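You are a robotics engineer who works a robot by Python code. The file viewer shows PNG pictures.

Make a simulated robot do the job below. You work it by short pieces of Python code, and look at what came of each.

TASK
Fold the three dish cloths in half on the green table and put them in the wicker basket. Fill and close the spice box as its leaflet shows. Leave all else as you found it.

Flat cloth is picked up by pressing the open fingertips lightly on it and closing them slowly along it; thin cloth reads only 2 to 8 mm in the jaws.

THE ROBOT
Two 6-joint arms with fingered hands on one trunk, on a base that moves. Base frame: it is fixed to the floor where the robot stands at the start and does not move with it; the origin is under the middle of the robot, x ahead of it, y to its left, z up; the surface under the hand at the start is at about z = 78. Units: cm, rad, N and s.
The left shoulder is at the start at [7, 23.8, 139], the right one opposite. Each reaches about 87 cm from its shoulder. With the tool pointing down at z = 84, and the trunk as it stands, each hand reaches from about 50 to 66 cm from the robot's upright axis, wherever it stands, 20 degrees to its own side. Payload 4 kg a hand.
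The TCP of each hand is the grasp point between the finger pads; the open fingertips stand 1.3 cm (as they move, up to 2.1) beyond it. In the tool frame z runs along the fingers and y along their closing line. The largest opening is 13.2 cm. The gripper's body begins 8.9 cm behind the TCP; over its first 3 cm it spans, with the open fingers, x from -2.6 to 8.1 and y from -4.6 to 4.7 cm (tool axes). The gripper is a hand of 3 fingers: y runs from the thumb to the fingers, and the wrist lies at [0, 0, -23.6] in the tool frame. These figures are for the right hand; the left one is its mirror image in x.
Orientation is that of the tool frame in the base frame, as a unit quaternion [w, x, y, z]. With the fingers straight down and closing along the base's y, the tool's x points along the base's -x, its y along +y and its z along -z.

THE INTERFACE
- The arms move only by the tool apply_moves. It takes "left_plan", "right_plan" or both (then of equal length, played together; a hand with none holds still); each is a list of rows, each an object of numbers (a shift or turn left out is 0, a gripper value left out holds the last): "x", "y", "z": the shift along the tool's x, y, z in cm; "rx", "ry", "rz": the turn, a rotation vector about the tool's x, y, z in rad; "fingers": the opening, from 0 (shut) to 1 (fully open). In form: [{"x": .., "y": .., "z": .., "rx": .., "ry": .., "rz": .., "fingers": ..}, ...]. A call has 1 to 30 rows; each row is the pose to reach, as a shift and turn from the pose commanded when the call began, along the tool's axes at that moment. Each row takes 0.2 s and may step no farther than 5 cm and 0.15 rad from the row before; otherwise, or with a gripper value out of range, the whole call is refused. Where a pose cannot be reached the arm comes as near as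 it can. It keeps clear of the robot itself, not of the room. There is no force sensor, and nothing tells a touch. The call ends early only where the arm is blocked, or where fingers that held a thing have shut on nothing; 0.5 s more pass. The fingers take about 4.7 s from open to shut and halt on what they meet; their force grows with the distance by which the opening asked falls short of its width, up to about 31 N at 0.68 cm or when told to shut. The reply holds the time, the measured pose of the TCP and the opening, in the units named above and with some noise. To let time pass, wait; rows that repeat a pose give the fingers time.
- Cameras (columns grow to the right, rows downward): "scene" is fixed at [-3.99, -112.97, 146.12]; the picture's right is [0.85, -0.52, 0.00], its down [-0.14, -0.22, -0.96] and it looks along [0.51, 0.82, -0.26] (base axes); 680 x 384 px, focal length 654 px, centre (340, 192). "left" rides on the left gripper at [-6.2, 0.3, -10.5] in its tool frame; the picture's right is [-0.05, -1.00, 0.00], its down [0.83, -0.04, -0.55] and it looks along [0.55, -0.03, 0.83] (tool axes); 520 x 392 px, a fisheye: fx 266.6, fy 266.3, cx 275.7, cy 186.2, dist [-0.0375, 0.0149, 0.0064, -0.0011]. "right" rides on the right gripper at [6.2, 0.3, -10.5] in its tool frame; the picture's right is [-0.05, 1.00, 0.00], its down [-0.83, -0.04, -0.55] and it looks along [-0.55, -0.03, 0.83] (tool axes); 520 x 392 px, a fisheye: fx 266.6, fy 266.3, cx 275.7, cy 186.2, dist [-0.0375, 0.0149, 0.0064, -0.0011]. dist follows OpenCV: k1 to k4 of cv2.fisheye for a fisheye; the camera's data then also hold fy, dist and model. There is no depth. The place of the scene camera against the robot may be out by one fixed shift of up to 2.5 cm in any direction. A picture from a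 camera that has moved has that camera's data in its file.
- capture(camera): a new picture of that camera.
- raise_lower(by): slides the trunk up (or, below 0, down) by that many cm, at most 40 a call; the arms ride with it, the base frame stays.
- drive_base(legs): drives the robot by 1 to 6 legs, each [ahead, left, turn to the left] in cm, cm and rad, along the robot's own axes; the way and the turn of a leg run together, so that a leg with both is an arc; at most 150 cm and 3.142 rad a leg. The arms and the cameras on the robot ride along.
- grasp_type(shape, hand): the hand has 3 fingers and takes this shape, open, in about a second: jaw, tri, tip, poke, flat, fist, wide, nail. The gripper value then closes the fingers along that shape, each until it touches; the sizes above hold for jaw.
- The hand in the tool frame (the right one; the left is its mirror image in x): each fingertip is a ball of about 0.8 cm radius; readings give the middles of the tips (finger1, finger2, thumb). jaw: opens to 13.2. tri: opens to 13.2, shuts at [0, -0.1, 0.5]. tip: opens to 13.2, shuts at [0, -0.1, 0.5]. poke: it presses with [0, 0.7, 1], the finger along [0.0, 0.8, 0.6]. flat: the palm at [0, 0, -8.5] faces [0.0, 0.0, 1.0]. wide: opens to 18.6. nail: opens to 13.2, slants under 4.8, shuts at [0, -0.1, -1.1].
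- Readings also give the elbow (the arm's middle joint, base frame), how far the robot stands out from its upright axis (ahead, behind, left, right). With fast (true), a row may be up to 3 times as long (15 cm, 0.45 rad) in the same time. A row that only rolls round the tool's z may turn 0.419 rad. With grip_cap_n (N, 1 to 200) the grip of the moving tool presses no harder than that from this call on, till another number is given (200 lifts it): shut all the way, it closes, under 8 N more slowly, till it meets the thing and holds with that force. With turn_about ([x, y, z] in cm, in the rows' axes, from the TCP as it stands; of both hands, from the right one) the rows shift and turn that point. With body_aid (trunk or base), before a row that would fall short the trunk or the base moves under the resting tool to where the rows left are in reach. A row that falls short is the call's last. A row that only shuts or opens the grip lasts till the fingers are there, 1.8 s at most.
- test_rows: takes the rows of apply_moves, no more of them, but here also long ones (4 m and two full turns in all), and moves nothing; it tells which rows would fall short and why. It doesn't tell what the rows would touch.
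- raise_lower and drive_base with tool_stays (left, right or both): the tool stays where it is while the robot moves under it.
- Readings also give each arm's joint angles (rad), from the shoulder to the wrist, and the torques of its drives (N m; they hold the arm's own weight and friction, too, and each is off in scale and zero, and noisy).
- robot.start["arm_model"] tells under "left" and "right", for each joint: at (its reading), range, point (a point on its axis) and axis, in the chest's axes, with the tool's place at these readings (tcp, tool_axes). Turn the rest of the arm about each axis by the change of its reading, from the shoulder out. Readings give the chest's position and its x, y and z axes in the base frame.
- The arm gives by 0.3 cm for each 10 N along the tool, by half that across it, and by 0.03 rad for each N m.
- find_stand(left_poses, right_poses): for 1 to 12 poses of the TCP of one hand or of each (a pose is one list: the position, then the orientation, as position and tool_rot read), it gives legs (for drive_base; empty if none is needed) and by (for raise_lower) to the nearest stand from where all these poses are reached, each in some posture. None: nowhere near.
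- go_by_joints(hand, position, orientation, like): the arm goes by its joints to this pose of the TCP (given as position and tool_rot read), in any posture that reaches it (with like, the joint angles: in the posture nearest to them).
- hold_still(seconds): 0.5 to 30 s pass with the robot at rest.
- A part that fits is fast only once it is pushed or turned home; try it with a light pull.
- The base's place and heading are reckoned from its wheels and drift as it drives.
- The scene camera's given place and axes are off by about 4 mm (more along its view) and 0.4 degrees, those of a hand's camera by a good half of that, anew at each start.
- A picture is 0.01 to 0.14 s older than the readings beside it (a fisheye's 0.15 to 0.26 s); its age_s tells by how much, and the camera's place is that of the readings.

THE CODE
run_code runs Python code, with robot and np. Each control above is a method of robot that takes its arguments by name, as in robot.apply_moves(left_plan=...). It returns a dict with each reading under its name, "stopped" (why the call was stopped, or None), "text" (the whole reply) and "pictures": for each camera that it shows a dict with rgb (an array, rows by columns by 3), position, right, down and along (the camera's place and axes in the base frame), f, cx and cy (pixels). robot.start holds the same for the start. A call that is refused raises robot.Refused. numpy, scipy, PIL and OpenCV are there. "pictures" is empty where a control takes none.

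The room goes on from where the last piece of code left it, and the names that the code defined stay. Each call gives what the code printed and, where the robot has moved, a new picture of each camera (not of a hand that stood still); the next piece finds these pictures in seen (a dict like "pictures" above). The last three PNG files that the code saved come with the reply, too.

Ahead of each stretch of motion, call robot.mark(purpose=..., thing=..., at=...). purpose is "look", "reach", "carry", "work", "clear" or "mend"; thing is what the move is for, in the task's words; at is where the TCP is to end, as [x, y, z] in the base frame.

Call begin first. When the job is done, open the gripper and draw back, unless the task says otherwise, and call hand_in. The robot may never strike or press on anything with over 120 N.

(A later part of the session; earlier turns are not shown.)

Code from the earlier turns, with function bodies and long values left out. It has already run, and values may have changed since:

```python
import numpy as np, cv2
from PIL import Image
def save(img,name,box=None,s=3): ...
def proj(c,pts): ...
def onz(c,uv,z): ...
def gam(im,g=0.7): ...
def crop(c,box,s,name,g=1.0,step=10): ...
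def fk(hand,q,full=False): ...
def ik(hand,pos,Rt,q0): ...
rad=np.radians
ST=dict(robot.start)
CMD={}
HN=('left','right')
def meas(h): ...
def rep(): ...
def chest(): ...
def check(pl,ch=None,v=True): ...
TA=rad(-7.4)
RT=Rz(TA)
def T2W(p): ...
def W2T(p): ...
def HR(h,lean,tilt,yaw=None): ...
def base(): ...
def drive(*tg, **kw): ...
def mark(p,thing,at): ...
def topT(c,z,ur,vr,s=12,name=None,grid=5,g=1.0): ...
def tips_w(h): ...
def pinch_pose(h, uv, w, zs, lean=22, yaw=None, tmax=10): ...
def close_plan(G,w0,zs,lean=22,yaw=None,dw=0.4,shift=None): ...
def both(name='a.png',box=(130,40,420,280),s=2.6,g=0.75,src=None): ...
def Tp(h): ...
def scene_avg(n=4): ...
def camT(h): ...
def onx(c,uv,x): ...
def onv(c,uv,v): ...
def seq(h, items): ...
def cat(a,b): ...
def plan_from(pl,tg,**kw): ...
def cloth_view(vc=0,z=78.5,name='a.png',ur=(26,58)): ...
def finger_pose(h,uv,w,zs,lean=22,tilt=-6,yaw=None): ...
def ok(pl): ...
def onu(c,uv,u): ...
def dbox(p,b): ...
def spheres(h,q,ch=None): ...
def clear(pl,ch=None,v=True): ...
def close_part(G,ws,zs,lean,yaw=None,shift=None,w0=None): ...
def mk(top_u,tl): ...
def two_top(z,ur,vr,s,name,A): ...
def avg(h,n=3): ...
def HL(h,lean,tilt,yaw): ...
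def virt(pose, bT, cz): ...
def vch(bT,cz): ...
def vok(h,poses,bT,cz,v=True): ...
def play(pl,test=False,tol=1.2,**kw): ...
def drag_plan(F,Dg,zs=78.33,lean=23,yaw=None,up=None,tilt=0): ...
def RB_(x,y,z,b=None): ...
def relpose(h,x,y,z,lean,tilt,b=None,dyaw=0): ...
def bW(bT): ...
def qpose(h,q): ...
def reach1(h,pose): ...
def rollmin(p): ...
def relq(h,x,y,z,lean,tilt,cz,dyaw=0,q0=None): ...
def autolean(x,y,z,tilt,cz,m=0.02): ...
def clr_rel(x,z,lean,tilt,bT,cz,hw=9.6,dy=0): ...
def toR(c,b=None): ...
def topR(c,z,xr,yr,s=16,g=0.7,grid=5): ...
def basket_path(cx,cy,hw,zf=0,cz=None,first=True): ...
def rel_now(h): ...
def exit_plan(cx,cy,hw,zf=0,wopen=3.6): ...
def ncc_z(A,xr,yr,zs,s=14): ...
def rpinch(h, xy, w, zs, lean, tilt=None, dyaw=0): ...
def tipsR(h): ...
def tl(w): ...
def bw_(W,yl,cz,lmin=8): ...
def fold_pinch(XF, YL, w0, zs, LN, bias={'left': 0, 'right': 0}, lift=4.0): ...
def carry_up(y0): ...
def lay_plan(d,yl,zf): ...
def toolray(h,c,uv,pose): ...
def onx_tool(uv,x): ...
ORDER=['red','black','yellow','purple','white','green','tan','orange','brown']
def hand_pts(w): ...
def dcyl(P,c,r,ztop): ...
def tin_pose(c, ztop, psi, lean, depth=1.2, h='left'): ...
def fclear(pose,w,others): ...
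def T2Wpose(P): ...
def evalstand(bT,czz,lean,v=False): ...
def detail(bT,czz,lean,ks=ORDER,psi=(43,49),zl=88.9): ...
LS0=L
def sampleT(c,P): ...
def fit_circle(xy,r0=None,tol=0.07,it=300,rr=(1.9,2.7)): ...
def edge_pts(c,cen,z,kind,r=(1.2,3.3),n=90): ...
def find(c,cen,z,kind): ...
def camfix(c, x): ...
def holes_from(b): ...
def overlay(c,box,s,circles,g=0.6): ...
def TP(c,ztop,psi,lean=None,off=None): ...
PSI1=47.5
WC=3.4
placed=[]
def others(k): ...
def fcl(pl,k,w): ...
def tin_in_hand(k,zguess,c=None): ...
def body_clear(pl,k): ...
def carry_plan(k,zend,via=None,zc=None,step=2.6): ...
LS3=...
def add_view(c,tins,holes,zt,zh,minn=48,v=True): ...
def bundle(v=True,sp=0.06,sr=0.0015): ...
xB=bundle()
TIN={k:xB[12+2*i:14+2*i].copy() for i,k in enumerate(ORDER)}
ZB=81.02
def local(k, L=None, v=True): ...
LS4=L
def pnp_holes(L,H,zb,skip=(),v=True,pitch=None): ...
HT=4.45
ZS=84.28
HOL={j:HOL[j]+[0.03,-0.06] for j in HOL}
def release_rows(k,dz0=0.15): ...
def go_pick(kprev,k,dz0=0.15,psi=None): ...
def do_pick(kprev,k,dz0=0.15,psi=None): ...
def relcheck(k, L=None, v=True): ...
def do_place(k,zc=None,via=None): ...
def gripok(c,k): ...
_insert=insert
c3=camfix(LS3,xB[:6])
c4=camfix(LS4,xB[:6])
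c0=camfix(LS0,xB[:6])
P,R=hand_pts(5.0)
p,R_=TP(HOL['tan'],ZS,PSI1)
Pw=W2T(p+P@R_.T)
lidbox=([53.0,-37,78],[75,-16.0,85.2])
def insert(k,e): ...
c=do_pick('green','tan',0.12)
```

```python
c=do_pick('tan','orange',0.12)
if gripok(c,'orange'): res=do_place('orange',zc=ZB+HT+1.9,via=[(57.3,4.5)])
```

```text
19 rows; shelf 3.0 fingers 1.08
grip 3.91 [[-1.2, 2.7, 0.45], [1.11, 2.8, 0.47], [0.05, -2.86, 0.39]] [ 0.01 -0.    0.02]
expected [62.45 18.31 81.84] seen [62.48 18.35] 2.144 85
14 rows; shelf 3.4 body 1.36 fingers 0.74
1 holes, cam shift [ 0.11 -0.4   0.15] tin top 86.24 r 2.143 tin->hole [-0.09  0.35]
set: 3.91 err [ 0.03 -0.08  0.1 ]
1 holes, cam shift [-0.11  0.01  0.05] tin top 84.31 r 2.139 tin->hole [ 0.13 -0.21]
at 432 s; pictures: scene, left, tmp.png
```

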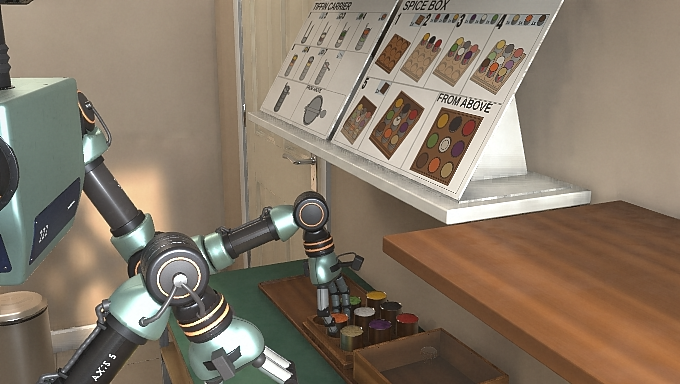

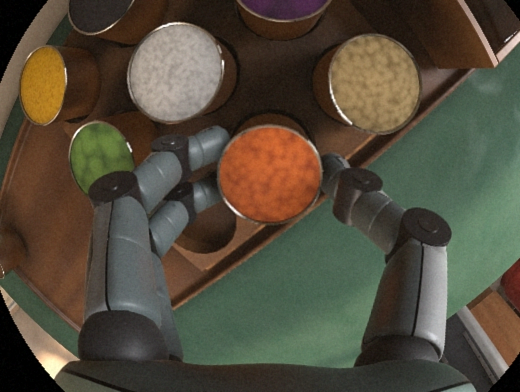

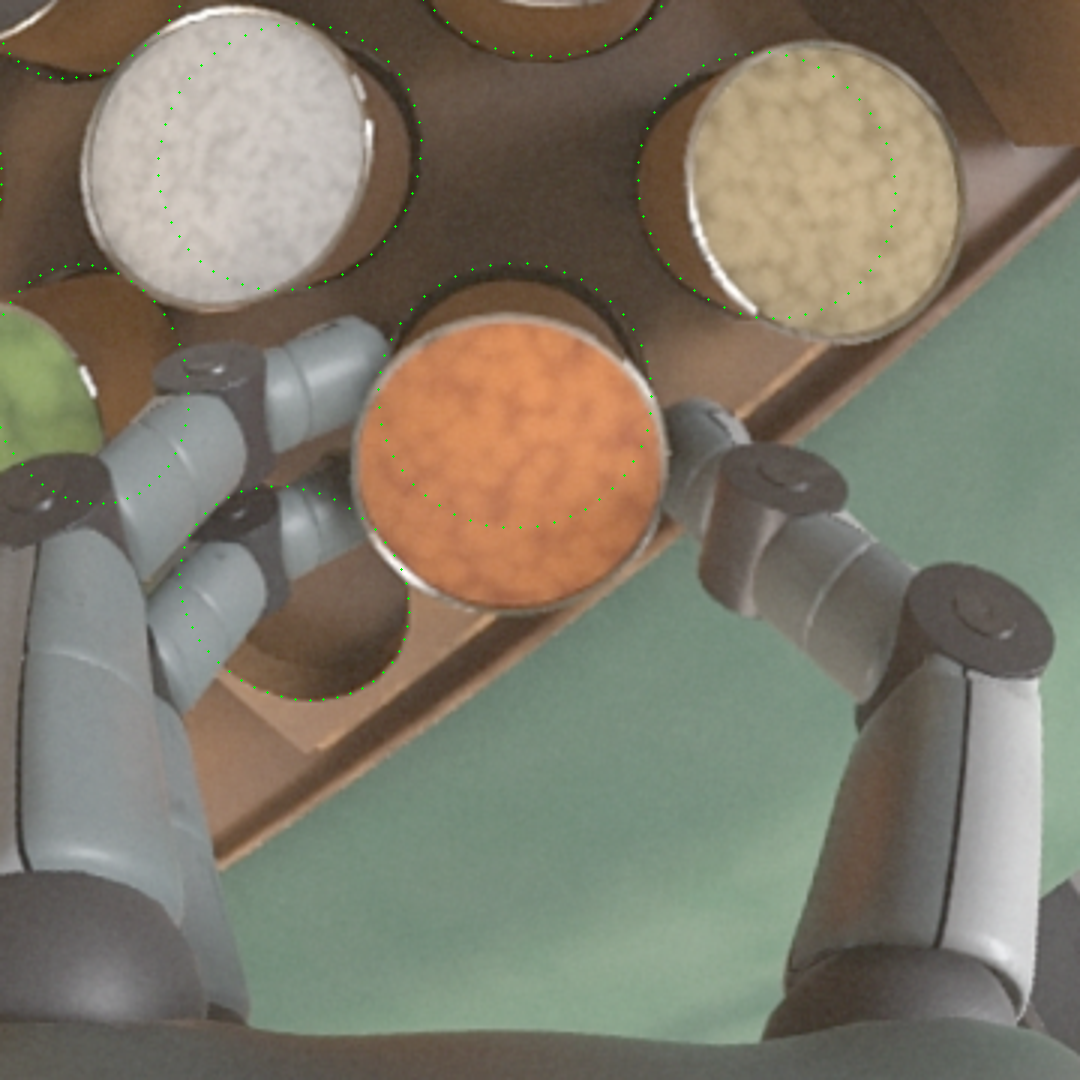

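```python
TIN['brown']=TIN['yellow']+(TIN['red']-TIN['orange'])
print(TIN['brown'])
try: c=do_pick('orange','brown',0.1)
except Exception as ex: print('fit failed',ex); c=True
k='brown'
if gripok(c,k):
    HOL[k]=HOL[k]+[0.02,0.02]
    pl=carry_plan(k,None,[(58.3,9.0)],ZB+HT+1.9)
    p0,R0=pl['left'][-1][:2]; dz=(ZS-0.12)-(ZB+HT+0.6)
    pl['left']+=[(p0+[0,0,dz*t],R0,WC/13.2) for t in (0.08,0.3,0.58,0.84,1.0)]
    good=ok(pl); cl=clear(pl,v=False); bc=body_clear(pl,k); fc=fcl(pl,k,4.2); print(len(pl['left']),'rows; shelf',cl,'body',bc,'fingers',fc)
    if good and cl>1.2 and bc>0.4 and fc>0.15:
        mark('carry','brown spice tin',pl['left'][-1][0])
        r=play(pl); print('set:',ST['left_grip_width'],'err',(meas('left')[0]-CMD['left'][0]).round(2))
        L=avg('left'); Image.fromarray(overlay(camfix(L,xB[:6]),(100,0,500,380),3,[(HOL[j],ZB,2.5,(0,255,0)) for j in ORDER],0.6)).save('tmp.png')
```

```text
[69.16506458 25.58020657]
21 rows; shelf 3.0 fingers 1.12
grip 3.93 [[-1.18, 2.86, 0.54], [1.11, 2.8, 0.47], [0.05, -2.86, 0.39]] [-0.02 -0.05 -0.04]
expected [69.15 25.53 81.78] seen [69.13 25.6 ] 2.184 63
21 rows; shelf 3.2 body 1.57 fingers 0.51
set: 3.93 err [-0.07 -0.09  0.08]
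at 444 s; pictures: scene, left, tmp.png
```

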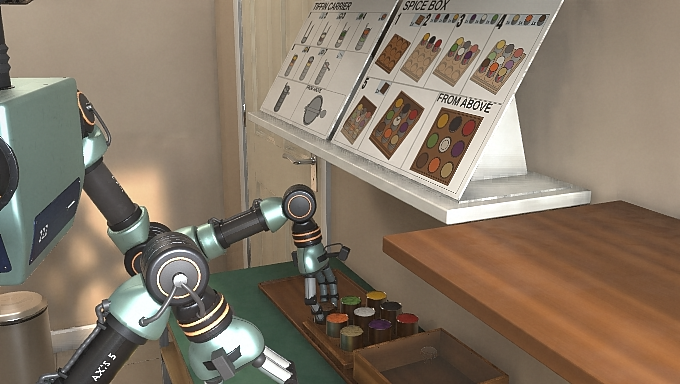

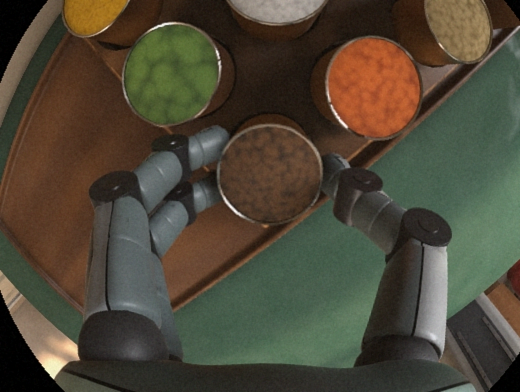

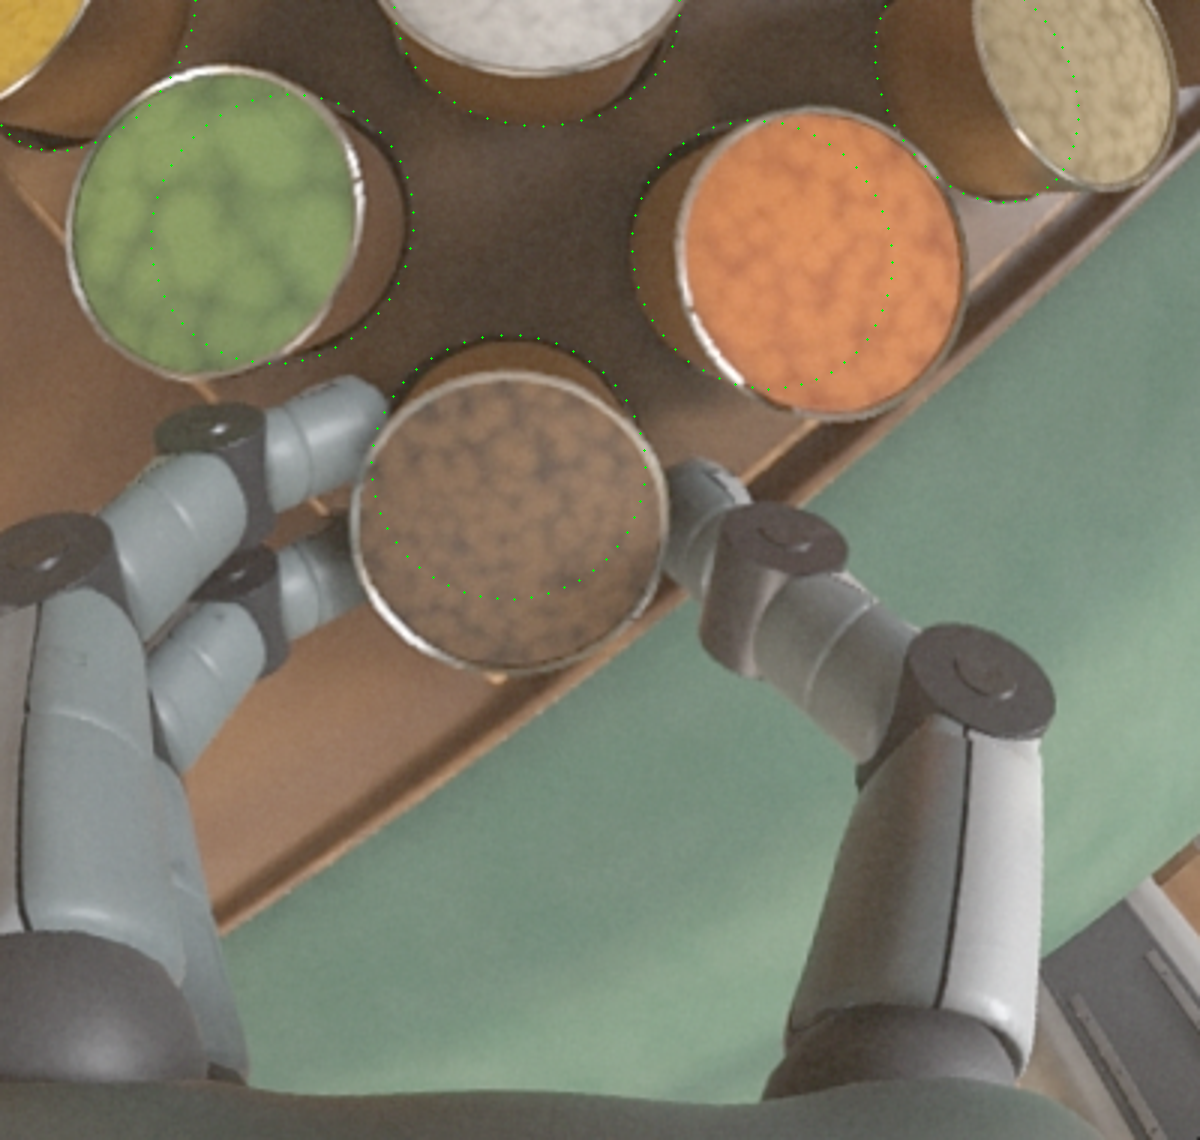

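```python
placed.append('brown') if 'brown' not in placed else None
S=scene_avg(12); SL=S
crop(S,(340,315,520,384),10,'s.png',0.7,10)
crop(S,(410,335,450,375),24,'t.png',0.8,5)
Image.fromarray(np.hstack([topT(c3,85.0,(50,80),(-34,-8),30,None,2,0.55),topT(c3,80.0,(50,80),(-22,4),30,None,2,0.55)])).save('a.png')
```

```text
at 444 s; pictures: s.png, t.png, a.png
```

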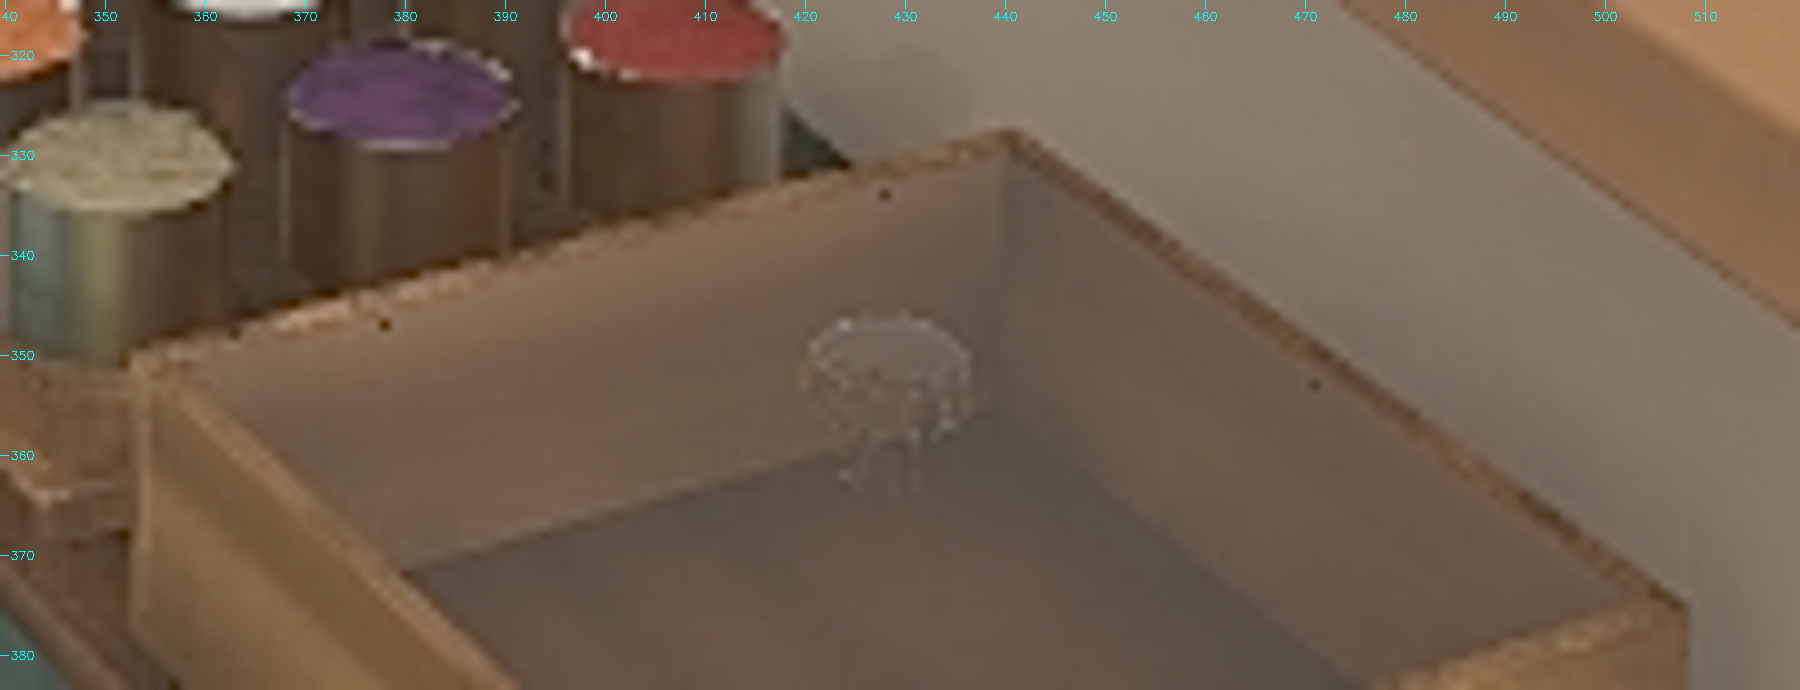

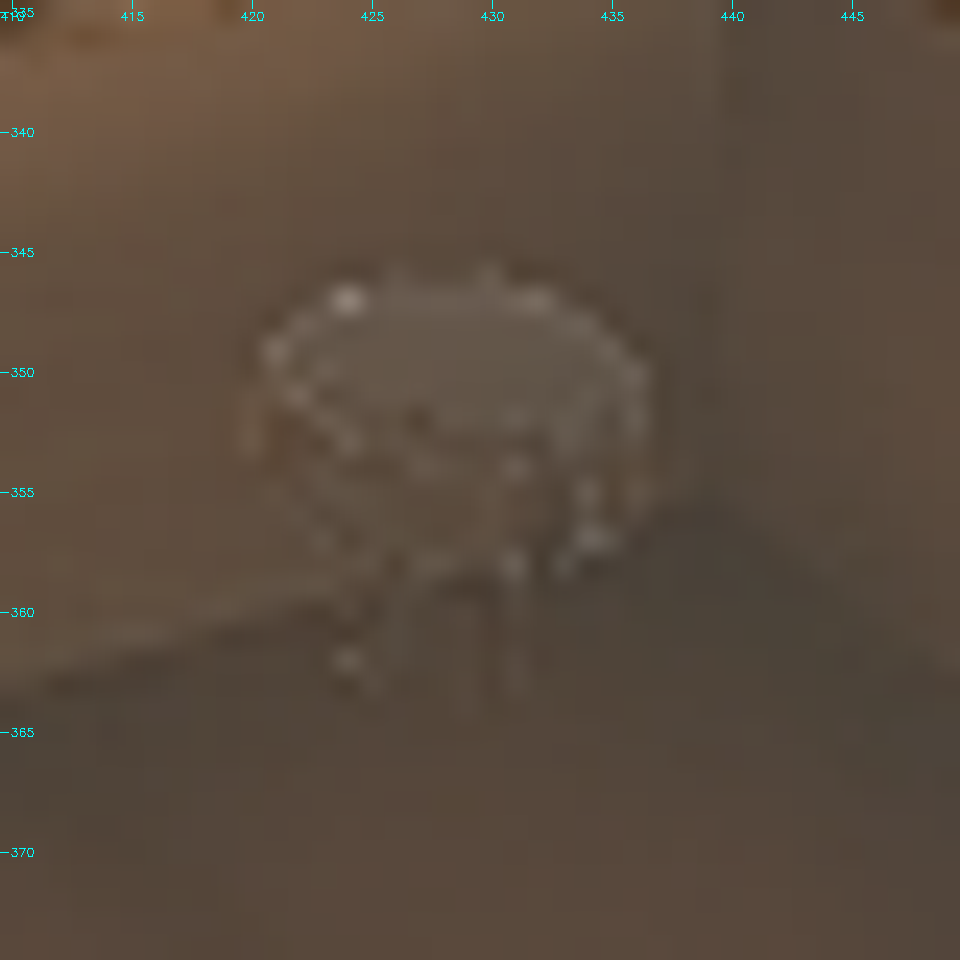

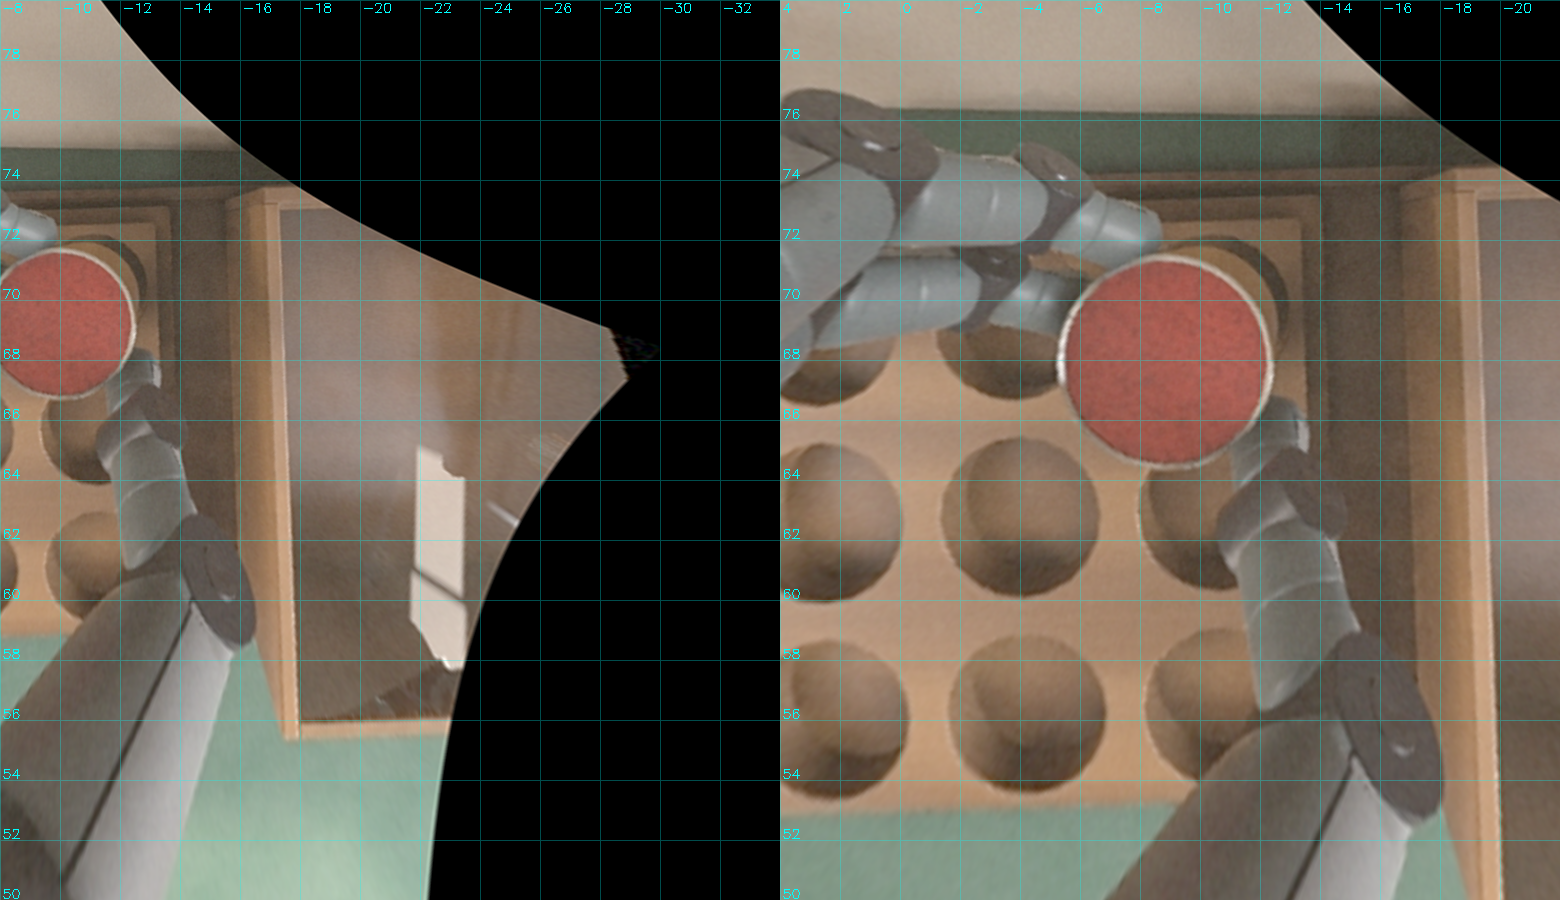

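```python
for z in (83.5,84,84.5):
    Pc=[W2T(onz(S,uv,z)) for uv in [(352.6,350.3),(440.3,327.3),(508.3,375.2)]]
    print(z,np.round(Pc,2)[:,:2].tolist(),'sides',round(np.linalg.norm(Pc[0]-Pc[1]),2),round(np.linalg.norm(Pc[1]-Pc[2]),2),'centre',((Pc[0]+Pc[2])/2).round(2),'px',proj(S,T2W((Pc[0]+Pc[2])/2)).round(1),'bottom px',proj(S,T2W([*Pc[0][:2],78.65])).round(1))
    cen=(Pc[0]+Pc[2])/2
    print('   knob px at +1.2,+2.4,+2.6',[proj(S,T2W(cen+[0,0,d])).round(1).tolist() for d in (1.2,2.4,2.6)])
# set tins in the scene picture, for the offset to odometry
for k,uv in (('tan',(351.3,330.2)),('purple',(379.6,324.0)),('red',(407,318))):
    print(k,W2T(onz(S,uv,ZS))[:2].round(2),HOL[k].round(2))
print(W2T(onz(c3,(473,253),83.9)).round(2),W2T(onz(c3,(323,12),83.9)).round(2),W2T(onz(c0,(101.5,26.5),83.9)).round(2))
```

```text
83.5 [[57.13, -14.16], [77.03, -13.0], [78.27, -32.86]] sides 19.93 19.9 centre [ 67.7  -23.51  83.5 ] px [427.8 362.3] bottom px [352.4 373.4]
   knob px at +1.2,+2.4,+2.6 [[428.0, 356.3], [428.3, 350.4], [428.3, 349.4]]
84 [[56.75, -14.96], [76.49, -13.81], [77.72, -33.51]] sides 19.77 19.74 centre [ 67.24 -24.24  84.  ] px [427.8 362.3] bottom px [352.4 375.9]
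   knob px at +1.2,+2.4,+2.6 [[428.0, 356.3], [428.3, 350.3], [428.3, 349.2]]
84.5 [[56.37, -15.77], [75.95, -14.62], [77.17, -34.16]] sides 19.61 19.58 centre [ 66.77 -24.96  84.5 ] px [427.8 362.3] bottom px [352.4 378.5]
   knob px at +1.2,+2.4,+2.6 [[428.0, 356.2], [428.3, 350.2], [428.3, 349.1]]
tan [59.61 -8.27] [ 57.23 -10.8 ]
purple [65.87 -8.19] [ 63.44 -10.6 ]
red [72.17 -8.11] [ 69.65 -10.39]
[ 53.87 -18.    83.9 ] [ 73.83 -17.27  83.9 ] [ 74.41 -17.02  83.9 ]
at 444 s; pictures: none, as the robot has not moved
```

```python
c_,C_=chest(); im=crop(S,(120,150,480,384),4.5,'tmp.png',0.8,0).copy()
offs={'left':np.array([2.4,2.4,0]),'right':np.array([2.0,2.0,0])}
def dots(P,col):
    for q in proj(S,P): cv2.circle(im,(int((q[0]-120+.5)*4.5),int((q[1]-150+.5)*4.5)),1,col,-1)
th=np.linspace(0,2*np.pi,70)
for h in HN:
    pos,Rt,pts,axs=fk(h,np.array(ST[h+'_joint angles']),True); w=c_+C_@pts[5]+T2W(offs[h]); a=C_@axs[5]; a/=np.linalg.norm(a)
    e1=np.cross(a,[0,0,1]); e1/=np.linalg.norm(e1); e2=np.cross(a,e1); print(h,W2T(w).round(1),W2T(a).round(2), W2T(meas(h)[0]-23.6*meas(h)[1][:,2]+T2W(offs[h])).round(1))
    for s_ in (-3.5,3.5): dots(w+a*s_+3.7*(np.outer(np.cos(th),e1)+np.outer(np.sin(th),e2)),(255,0,0))
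for z,col in ((118.3,(0,255,0)),):
    dots(np.array([T2W([56,v_,z]) for v_ in np.linspace(-45,44,120)]),col); dots(np.array([T2W([u_,-45,z]) for u_ in np.linspace(56,80,40)]),col)
Image.fromarray(im).save('tmp.png')
```

```text
left [ 54.9   7.6 106.6] [-0.36 -0.93  0.09] [ 55.2   7.6 106.4]
right [ 20.3 -42.4 116.5] [-0.05 -1.    0.05] [ 20.5 -42.5 116.4]
at 444 s; pictures: tmp.png
```

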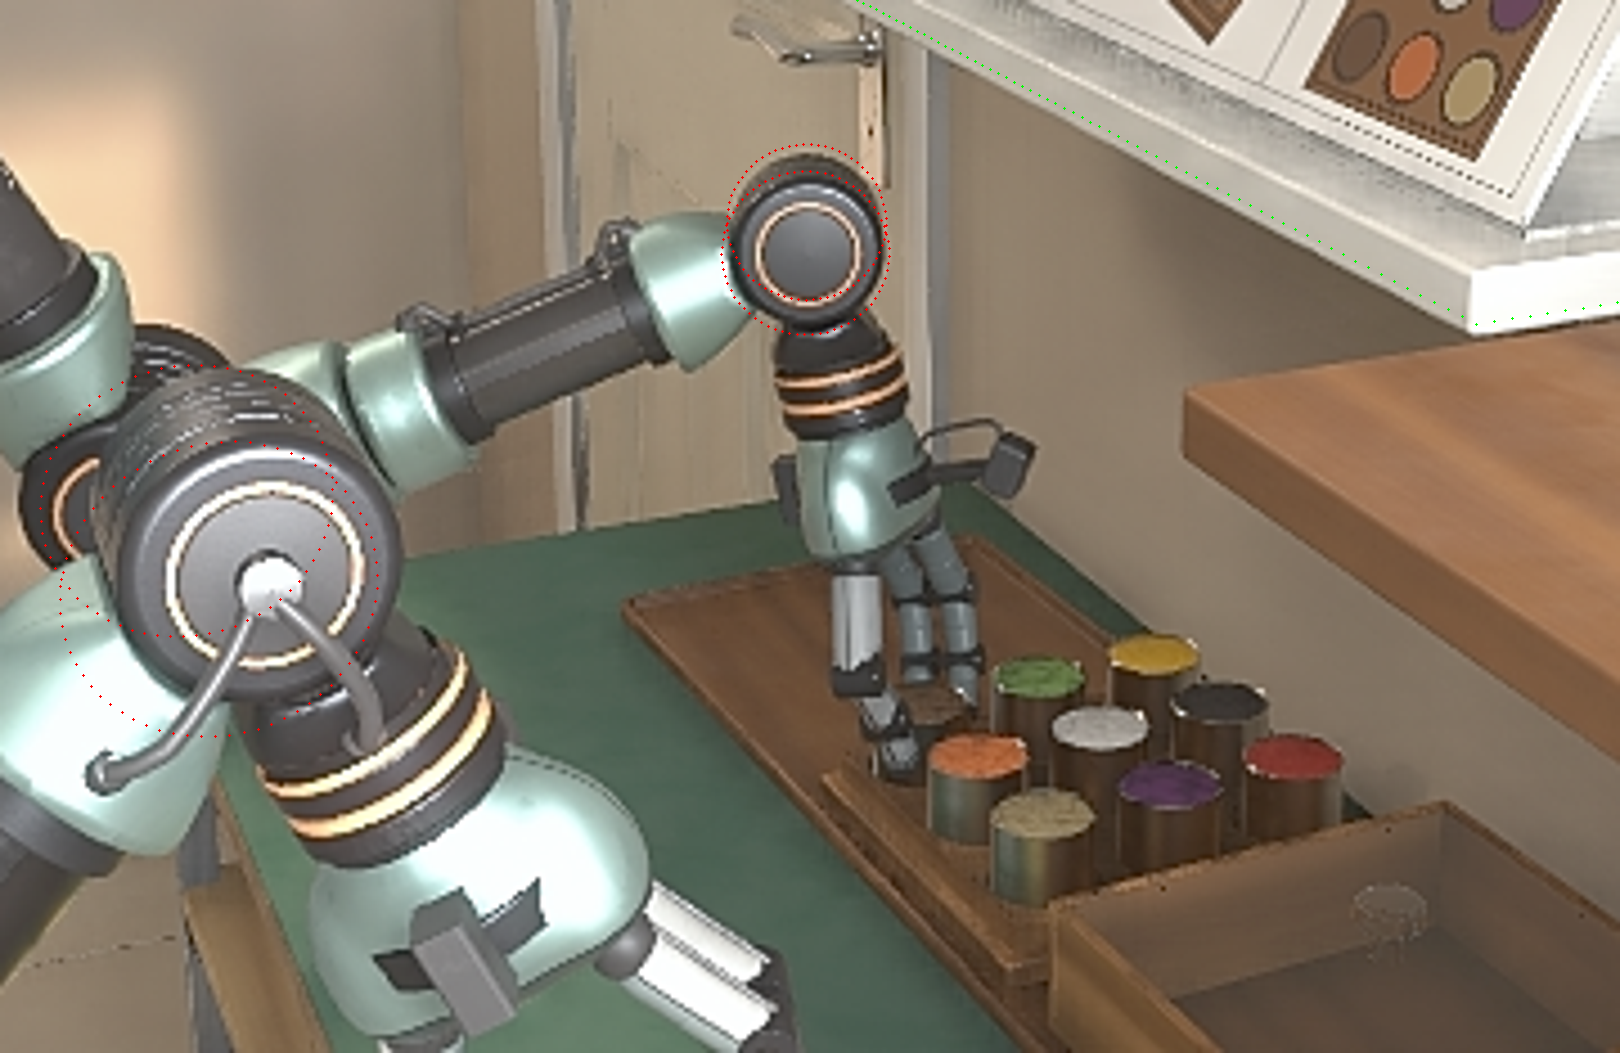

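```python
SHELF=([53.2,-48.5,118.15],[82,47,160])
def wrist_clear(h,q,ch):
    c,C=ch; pos,Rt,pts,axs=fk(h,q,True); w=pts[5]; a=axs[5]/np.linalg.norm(axs[5]); f=axs[4]/np.linalg.norm(axs[4]); f=f*np.sign(f@(w-pts[3]))
    w=pos-23.6*Rt[:,2]; e2=np.cross(a,f); th=np.linspace(0,2*np.pi,36,endpoint=False); P=[]
    for s_ in (-3.5,0,3.5): P.append(w+a*s_+3.5*(np.outer(np.cos(th),f)+np.outer(np.sin(th),e2)))
    for d,r in ((4,3.0),(7,3.8),(9,5.0),(17,5.0)): P.append(w-f*d+r*(np.outer(np.cos(th),a)+np.outer(np.sin(th),e2)))
    P=W2T(c+np.vstack(P)@C.T); return dbox(P,SHELF).min()
def knob_pose(uv,zt,lean,psi):
    R_=HR('left',lean,0,TA+rad(psi)); return T2W([uv[0],uv[1],zt])-R_@np.array([0,0.15,0.43]),R_
LID=np.array([64.25,-27.6]); BLK=np.mean([HOL[k] for k in ORDER],0); print(BLK)
for bT in [(-6,-9,-35),(-5.5,-20,-26),(-5.5,-15,-30),(-4.8,-24,-21)]:
  for lean,psi in ((25,90),(25,75),(28,85)):
    ch=vch(bT,125.8); c,C=ch; s=''
    for uv,zt in ((LID,85.5),(LID-[2.5,0],91.9),(BLK,91.9),(BLK,86.6)):
        p,R_=knob_pose(uv,zt,lean,psi); q,e1,e2=ik('left',C.T@(p-c),C.T@R_,np.array([0.5,0,0,1.3,0.1,-1.5,1.9]))
        s+=f' | e{e1:.1f} rm {q[1]-rollmin(q[0]):.2f} el {q[3]:.2f} w {q[5]:.2f} {q[6]:.2f} cl {wrist_clear("left",q,ch):.1f}'
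    print(bT,lean,psi,s)
```

```text
[63.24055536 -4.3851149 ]
(-6, -9, -35) 25 90  | e0.0 rm 0.14 el 1.18 w -1.47 2.20 cl 6.6 | e0.0 rm 0.08 el 1.39 w -1.67 2.14 cl 0.3 | e0.0 rm 0.69 el 1.86 w -1.75 2.25 cl 0.2 | e0.0 rm 0.62 el 1.78 w -1.61 2.23 cl 5.5
(-6, -9, -35) 25 75  | e0.0 rm 0.17 el 1.26 w -1.45 1.92 cl 6.9 | e0.0 rm 0.13 el 1.47 w -1.66 1.89 cl 0.5 | e0.0 rm 0.80 el 1.87 w -1.63 2.07 cl 0.3 | e0.0 rm 0.71 el 1.79 w -1.51 2.03 cl 5.7
(-6, -9, -35) 28 85  | e0.0 rm 0.12 el 1.25 w -1.43 2.11 cl 7.2 | e0.0 rm 0.07 el 1.46 w -1.62 2.05 cl 1.1 | e0.0 rm 0.72 el 1.90 w -1.67 2.21 cl 0.7 | e0.0 rm 0.64 el 1.82 w -1.53 2.18 cl 6.0
(-5.5, -20, -26) 25 90  | e0.0 rm 0.10 el 1.35 w -1.50 2.02 cl 6.8 | e0.0 rm 0.05 el 1.56 w -1.70 1.96 cl 0.5 | e0.0 rm 0.76 el 1.83 w -1.67 2.12 cl 0.3 | e0.0 rm 0.68 el 1.75 w -1.54 2.09 cl 5.6
(-5.5, -20, -26) 25 75  | e0.0 rm 0.15 el 1.40 w -1.49 1.76 cl 7.1 | e0.0 rm 0.11 el 1.61 w -1.70 1.73 cl 0.8 | e0.0 rm 0.86 el 1.82 w -1.56 1.91 cl 0.5 | e0.0 rm 0.77 el 1.74 w -1.45 1.86 cl 5.9
(-5.5, -20, -26) 28 85  | e0.0 rm 0.09 el 1.41 w -1.45 1.93 cl 7.4 | e0.0 rm 0.04 el 1.62 w -1.65 1.88 cl 1.4 | e0.0 rm 0.80 el 1.87 w -1.58 2.08 cl 0.8 | e0.0 rm 0.71 el 1.79 w -1.45 2.04 cl 6.2
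(-5.5, -15, -30) 25 90  | e0.0 rm 0.11 el 1.29 w -1.50 2.10 cl 6.7 | e0.0 rm 0.05 el 1.50 w -1.69 2.04 cl 0.4 | e0.0 rm 0.73 el 1.86 w -1.71 2.19 cl 0.2 | e0.0 rm 0.65 el 1.78 w -1.58 2.16 cl 5.5
(-5.5, -15, -30) 25 75  | e0.0 rm 0.15 el 1.36 w -1.48 1.83 cl 7.0 | e0.0 rm 0.10 el 1.56 w -1.68 1.80 cl 0.7 | e0.0 rm 0.83 el 1.86 w -1.59 2.00 cl 0.4 | e0.0 rm 0.74 el 1.78 w -1.48 1.95 cl 5.8
(-5.5, -15, -30) 28 85  | e0.0 rm 0.09 el 1.36 w -1.44 2.01 cl 7.3 | e0.0 rm 0.04 el 1.57 w -1.64 1.95 cl 1.3 | e0.0 rm 0.76 el 1.90 w -1.62 2.15 cl 0.8 | e0.0 rm 0.67 el 1.82 w -1.49 2.12 cl 6.1
(-4.8, -24, -21) 25 90  | e0.0 rm 0.06 el 1.37 w -1.50 1.95 cl 6.9 | e0.0 rm 0.00 el 1.58 w -1.69 1.88 cl 0.6 | e0.0 rm 0.72 el 1.79 w -1.67 2.01 cl 0.4 | e0.0 rm 0.65 el 1.71 w -1.54 1.98 cl 5.7
(-4.8, -24, -21) 25 75  | e0.0 rm 0.11 el 1.42 w -1.49 1.68 cl 7.2 | e0.0 rm 0.07 el 1.63 w -1.70 1.65 cl 0.9 | e0.0 rm 0.81 el 1.77 w -1.58 1.79 cl 0.7 | e0.0 rm 0.73 el 1.70 w -1.46 1.74 cl 6.0
(-4.8, -24, -21) 28 85  | e0.0 rm 0.05 el 1.44 w -1.44 1.86 cl 7.5 | e0.0 rm -0.01 el 1.64 w -1.64 1.80 cl 1.6 | e0.0 rm 0.75 el 1.83 w -1.58 1.97 cl 1.0 | e0.0 rm 0.67 el 1.75 w -1.45 1.93 cl 6.3
at 444 s; pictures: none, as the robot has not moved
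```

```python
LL,LP=30,85; bL=(-5.6,-15.2,-30.0)
hov=knob_pose(LID-[0.5,0],89.3,LL,LP)
pre=virt(hov,bL,ST['chest position'][2])[:2]; print(W2T(pre[0]).round(1))
a=HOL['brown']
pl={'left':release_rows('brown',0.1)}
pl=plan_from(pl,{'left':[TP(a,ZS+1.9,PSI1),TP(a+[0.7,-0.8],ZS+3.7,PSI1+4,lean=15),pre]},step=2.8,g=4.7/13.2)
for i in (3,4): pl['left'][i]=(pl['left'][i][0],pl['left'][i][1],5.0/13.2)
good=ok(pl); qs=check(pl); print(len(pl['left']),'shelf',min(wrist_clear('left',q,chest()) for q in qs['left']),'fingers',fcl({'left':pl['left'][5:]},'x',4.8))
if good:
    mark('clear','brown spice tin',pl['left'][5][0]); 
    mark('reach','spice box lid',hov[0])
    r=play(pl); L=avg('left'); LS5=L; c5=camfix(L,xB[:6])
    save(gam(L['rgb'],0.65),'a.png',s=2.5)
    Image.fromarray(np.hstack([topT(c5,ZS,(50,78),(-18,10),30,None,2,0.6),topT(c5,80.5,(50,78),(-18,10),30,None,2,0.55)])).save('b.png')
    for k in ORDER:
        f=find(c5,HOL[k],ZS,'tin')
        if f: print(k,(f[0]-HOL[k]).round(2),round(f[1],3),len(f[2]))
```

```text
[65.6 -7.  89.7]
left 13 worst [0.003 0.   ] min [ 0.33 -0.13  0.    1.47 -0.34 -1.81  1.18] max [ 0.52  0.24  0.    1.7   0.34 -1.52  1.98]
13 shelf 3.5888760011726646 fingers 1.98
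red [ 0.08 -0.08] 2.158 70
black [0.11 0.07] 2.149 88
yellow [ 0.01 -0.05] 2.16 83
purple [-0.06 -0.04] 2.235 49
white [-0.05  0.25] 2.153 63
green [ 0.47 -0.98] 2.187 31
tan [-0.11  0.16] 2.157 76
orange [-0.13  0.24] 2.137 89
brown [-0.02  0.94] 2.393 26
at 448 s; pictures: scene, left, a.png, b.png
```

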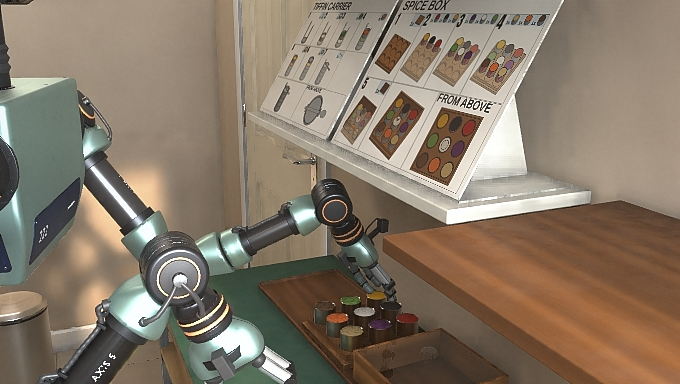

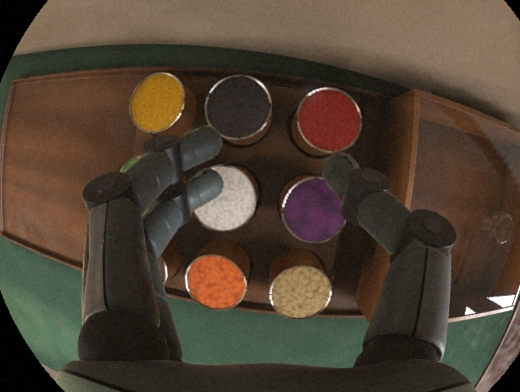

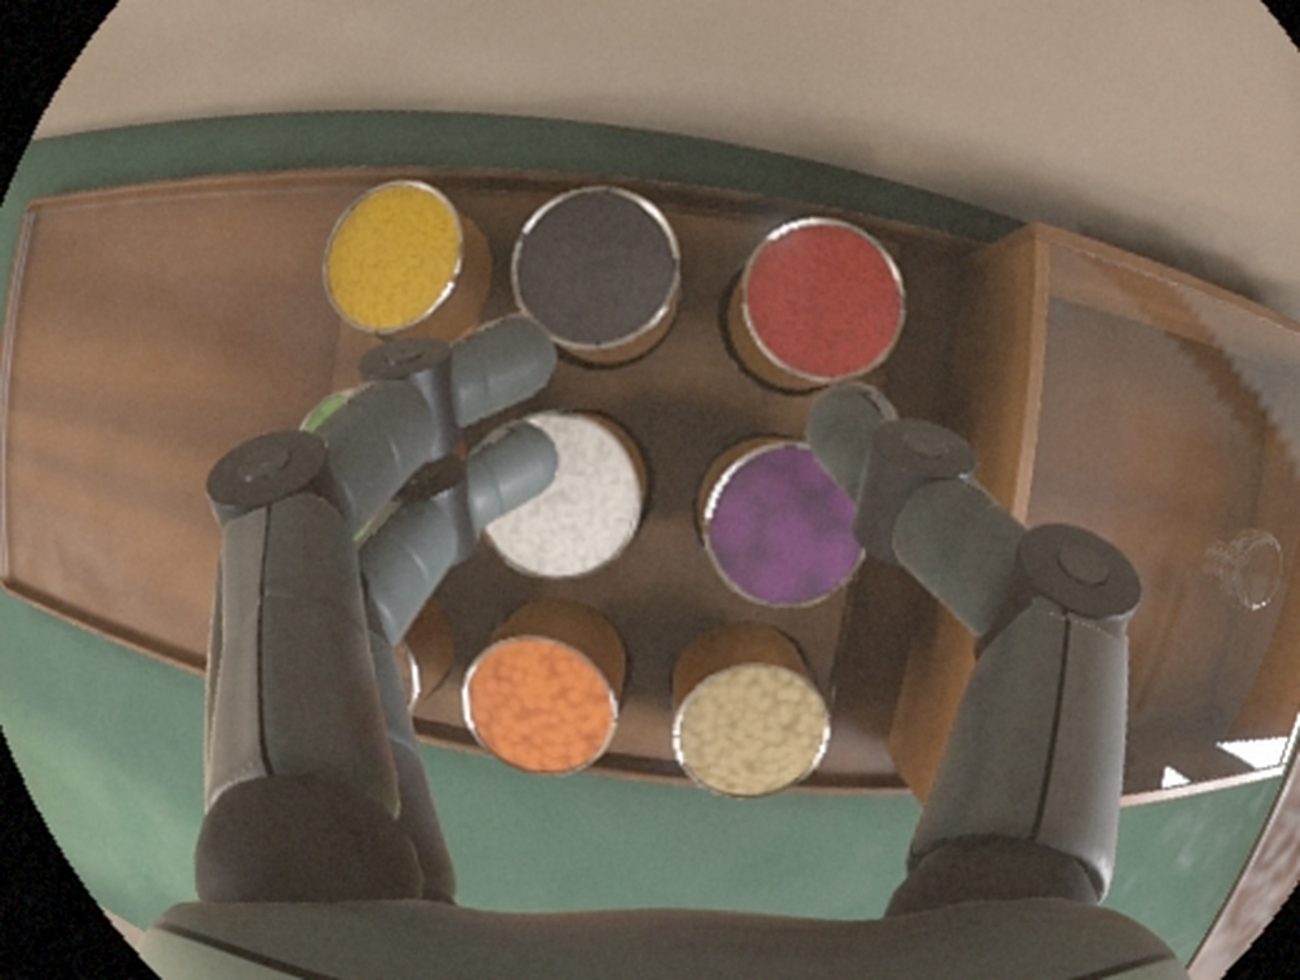

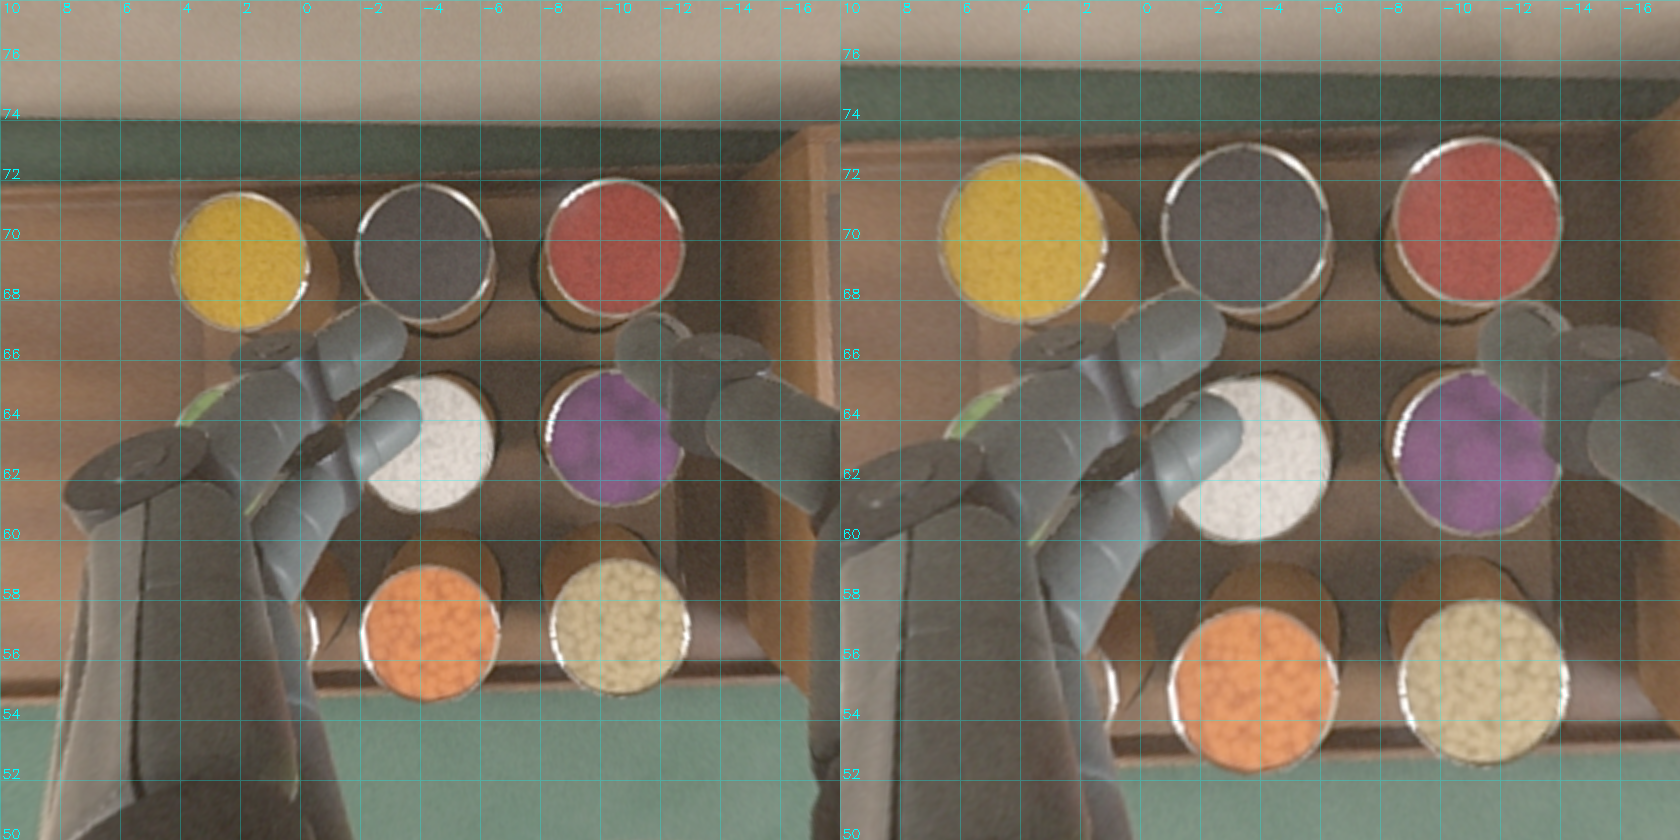

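```python
L5=avg('left',10); c5=camfix(L5,xB[:6])
SEAT={k:HOL[k]+d for k,d in {'red':(0.08,-0.08),'black':(0.11,0.07),'yellow':(0.01,-0.05),'white':(-0.05,0.25),'tan':(-0.11,0.16),'orange':(-0.13,0.24),'purple':(-0.03,0.05)}.items()}
im=crop(c5,(470,200,520,255),16,'tmp.png',0.6,0).copy(); th=np.linspace(0,2*np.pi,40,endpoint=False)
for z,r_,col in ((84.0,0.65,(0,255,0)),(85.3,1.5,(255,0,0)),(86.5,1.5,(0,160,255))):
    for q in proj(c5,np.c_[LID[0]+r_*np.cos(th),LID[1]+r_*np.sin(th),np.full(40,z)]@RT.T): cv2.circle(im,(int((q[0]-470+.5)*16),int((q[1]-200+.5)*16)),1,col,-1)
Image.fromarray(im).save('tmp.png')
mark('reach','spice box lid',hov[0])
bOld=base().copy()
r=drive(bL); rep(); print(Tp('left'))
L=avg('left',10); LS6=L; c6=camfix(L,xB[:6])
save(gam(L['rgb'],0.65),'a.png',s=2.5)
Image.fromarray(topT(c6,84.0,(50,78),(-42,-6),36,None,2,0.6)).save('b.png')
```

```text
base T [ -5.5  -15.17] -29.04
left [ 59.62 -35.13  89.72] z [ 0.488 -0.102 -0.867] y [0.209 0.978 0.002] w 4.65 q [ 0.52 -0.14  0.    1.49 -0.35 -1.52  1.97] err [0. 0. 0.]
right [ 12.11 -60.07  95.09] z [ 0.385 -0.2   -0.901] y [ 0.724 -0.54   0.429] w 3.38 q [ 0.    0.28  0.    2.44  0.34 -1.96  0.26] err [0. 0. 0.]
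base [-7.41, -14.33, -0.636] chest [-7.31, -14.74, 125.82] t 450.0
[ 63.64802401 -27.15861447  89.72      ]
at 450 s; pictures: scene, right, left, tmp.png, a.png, b.png
```

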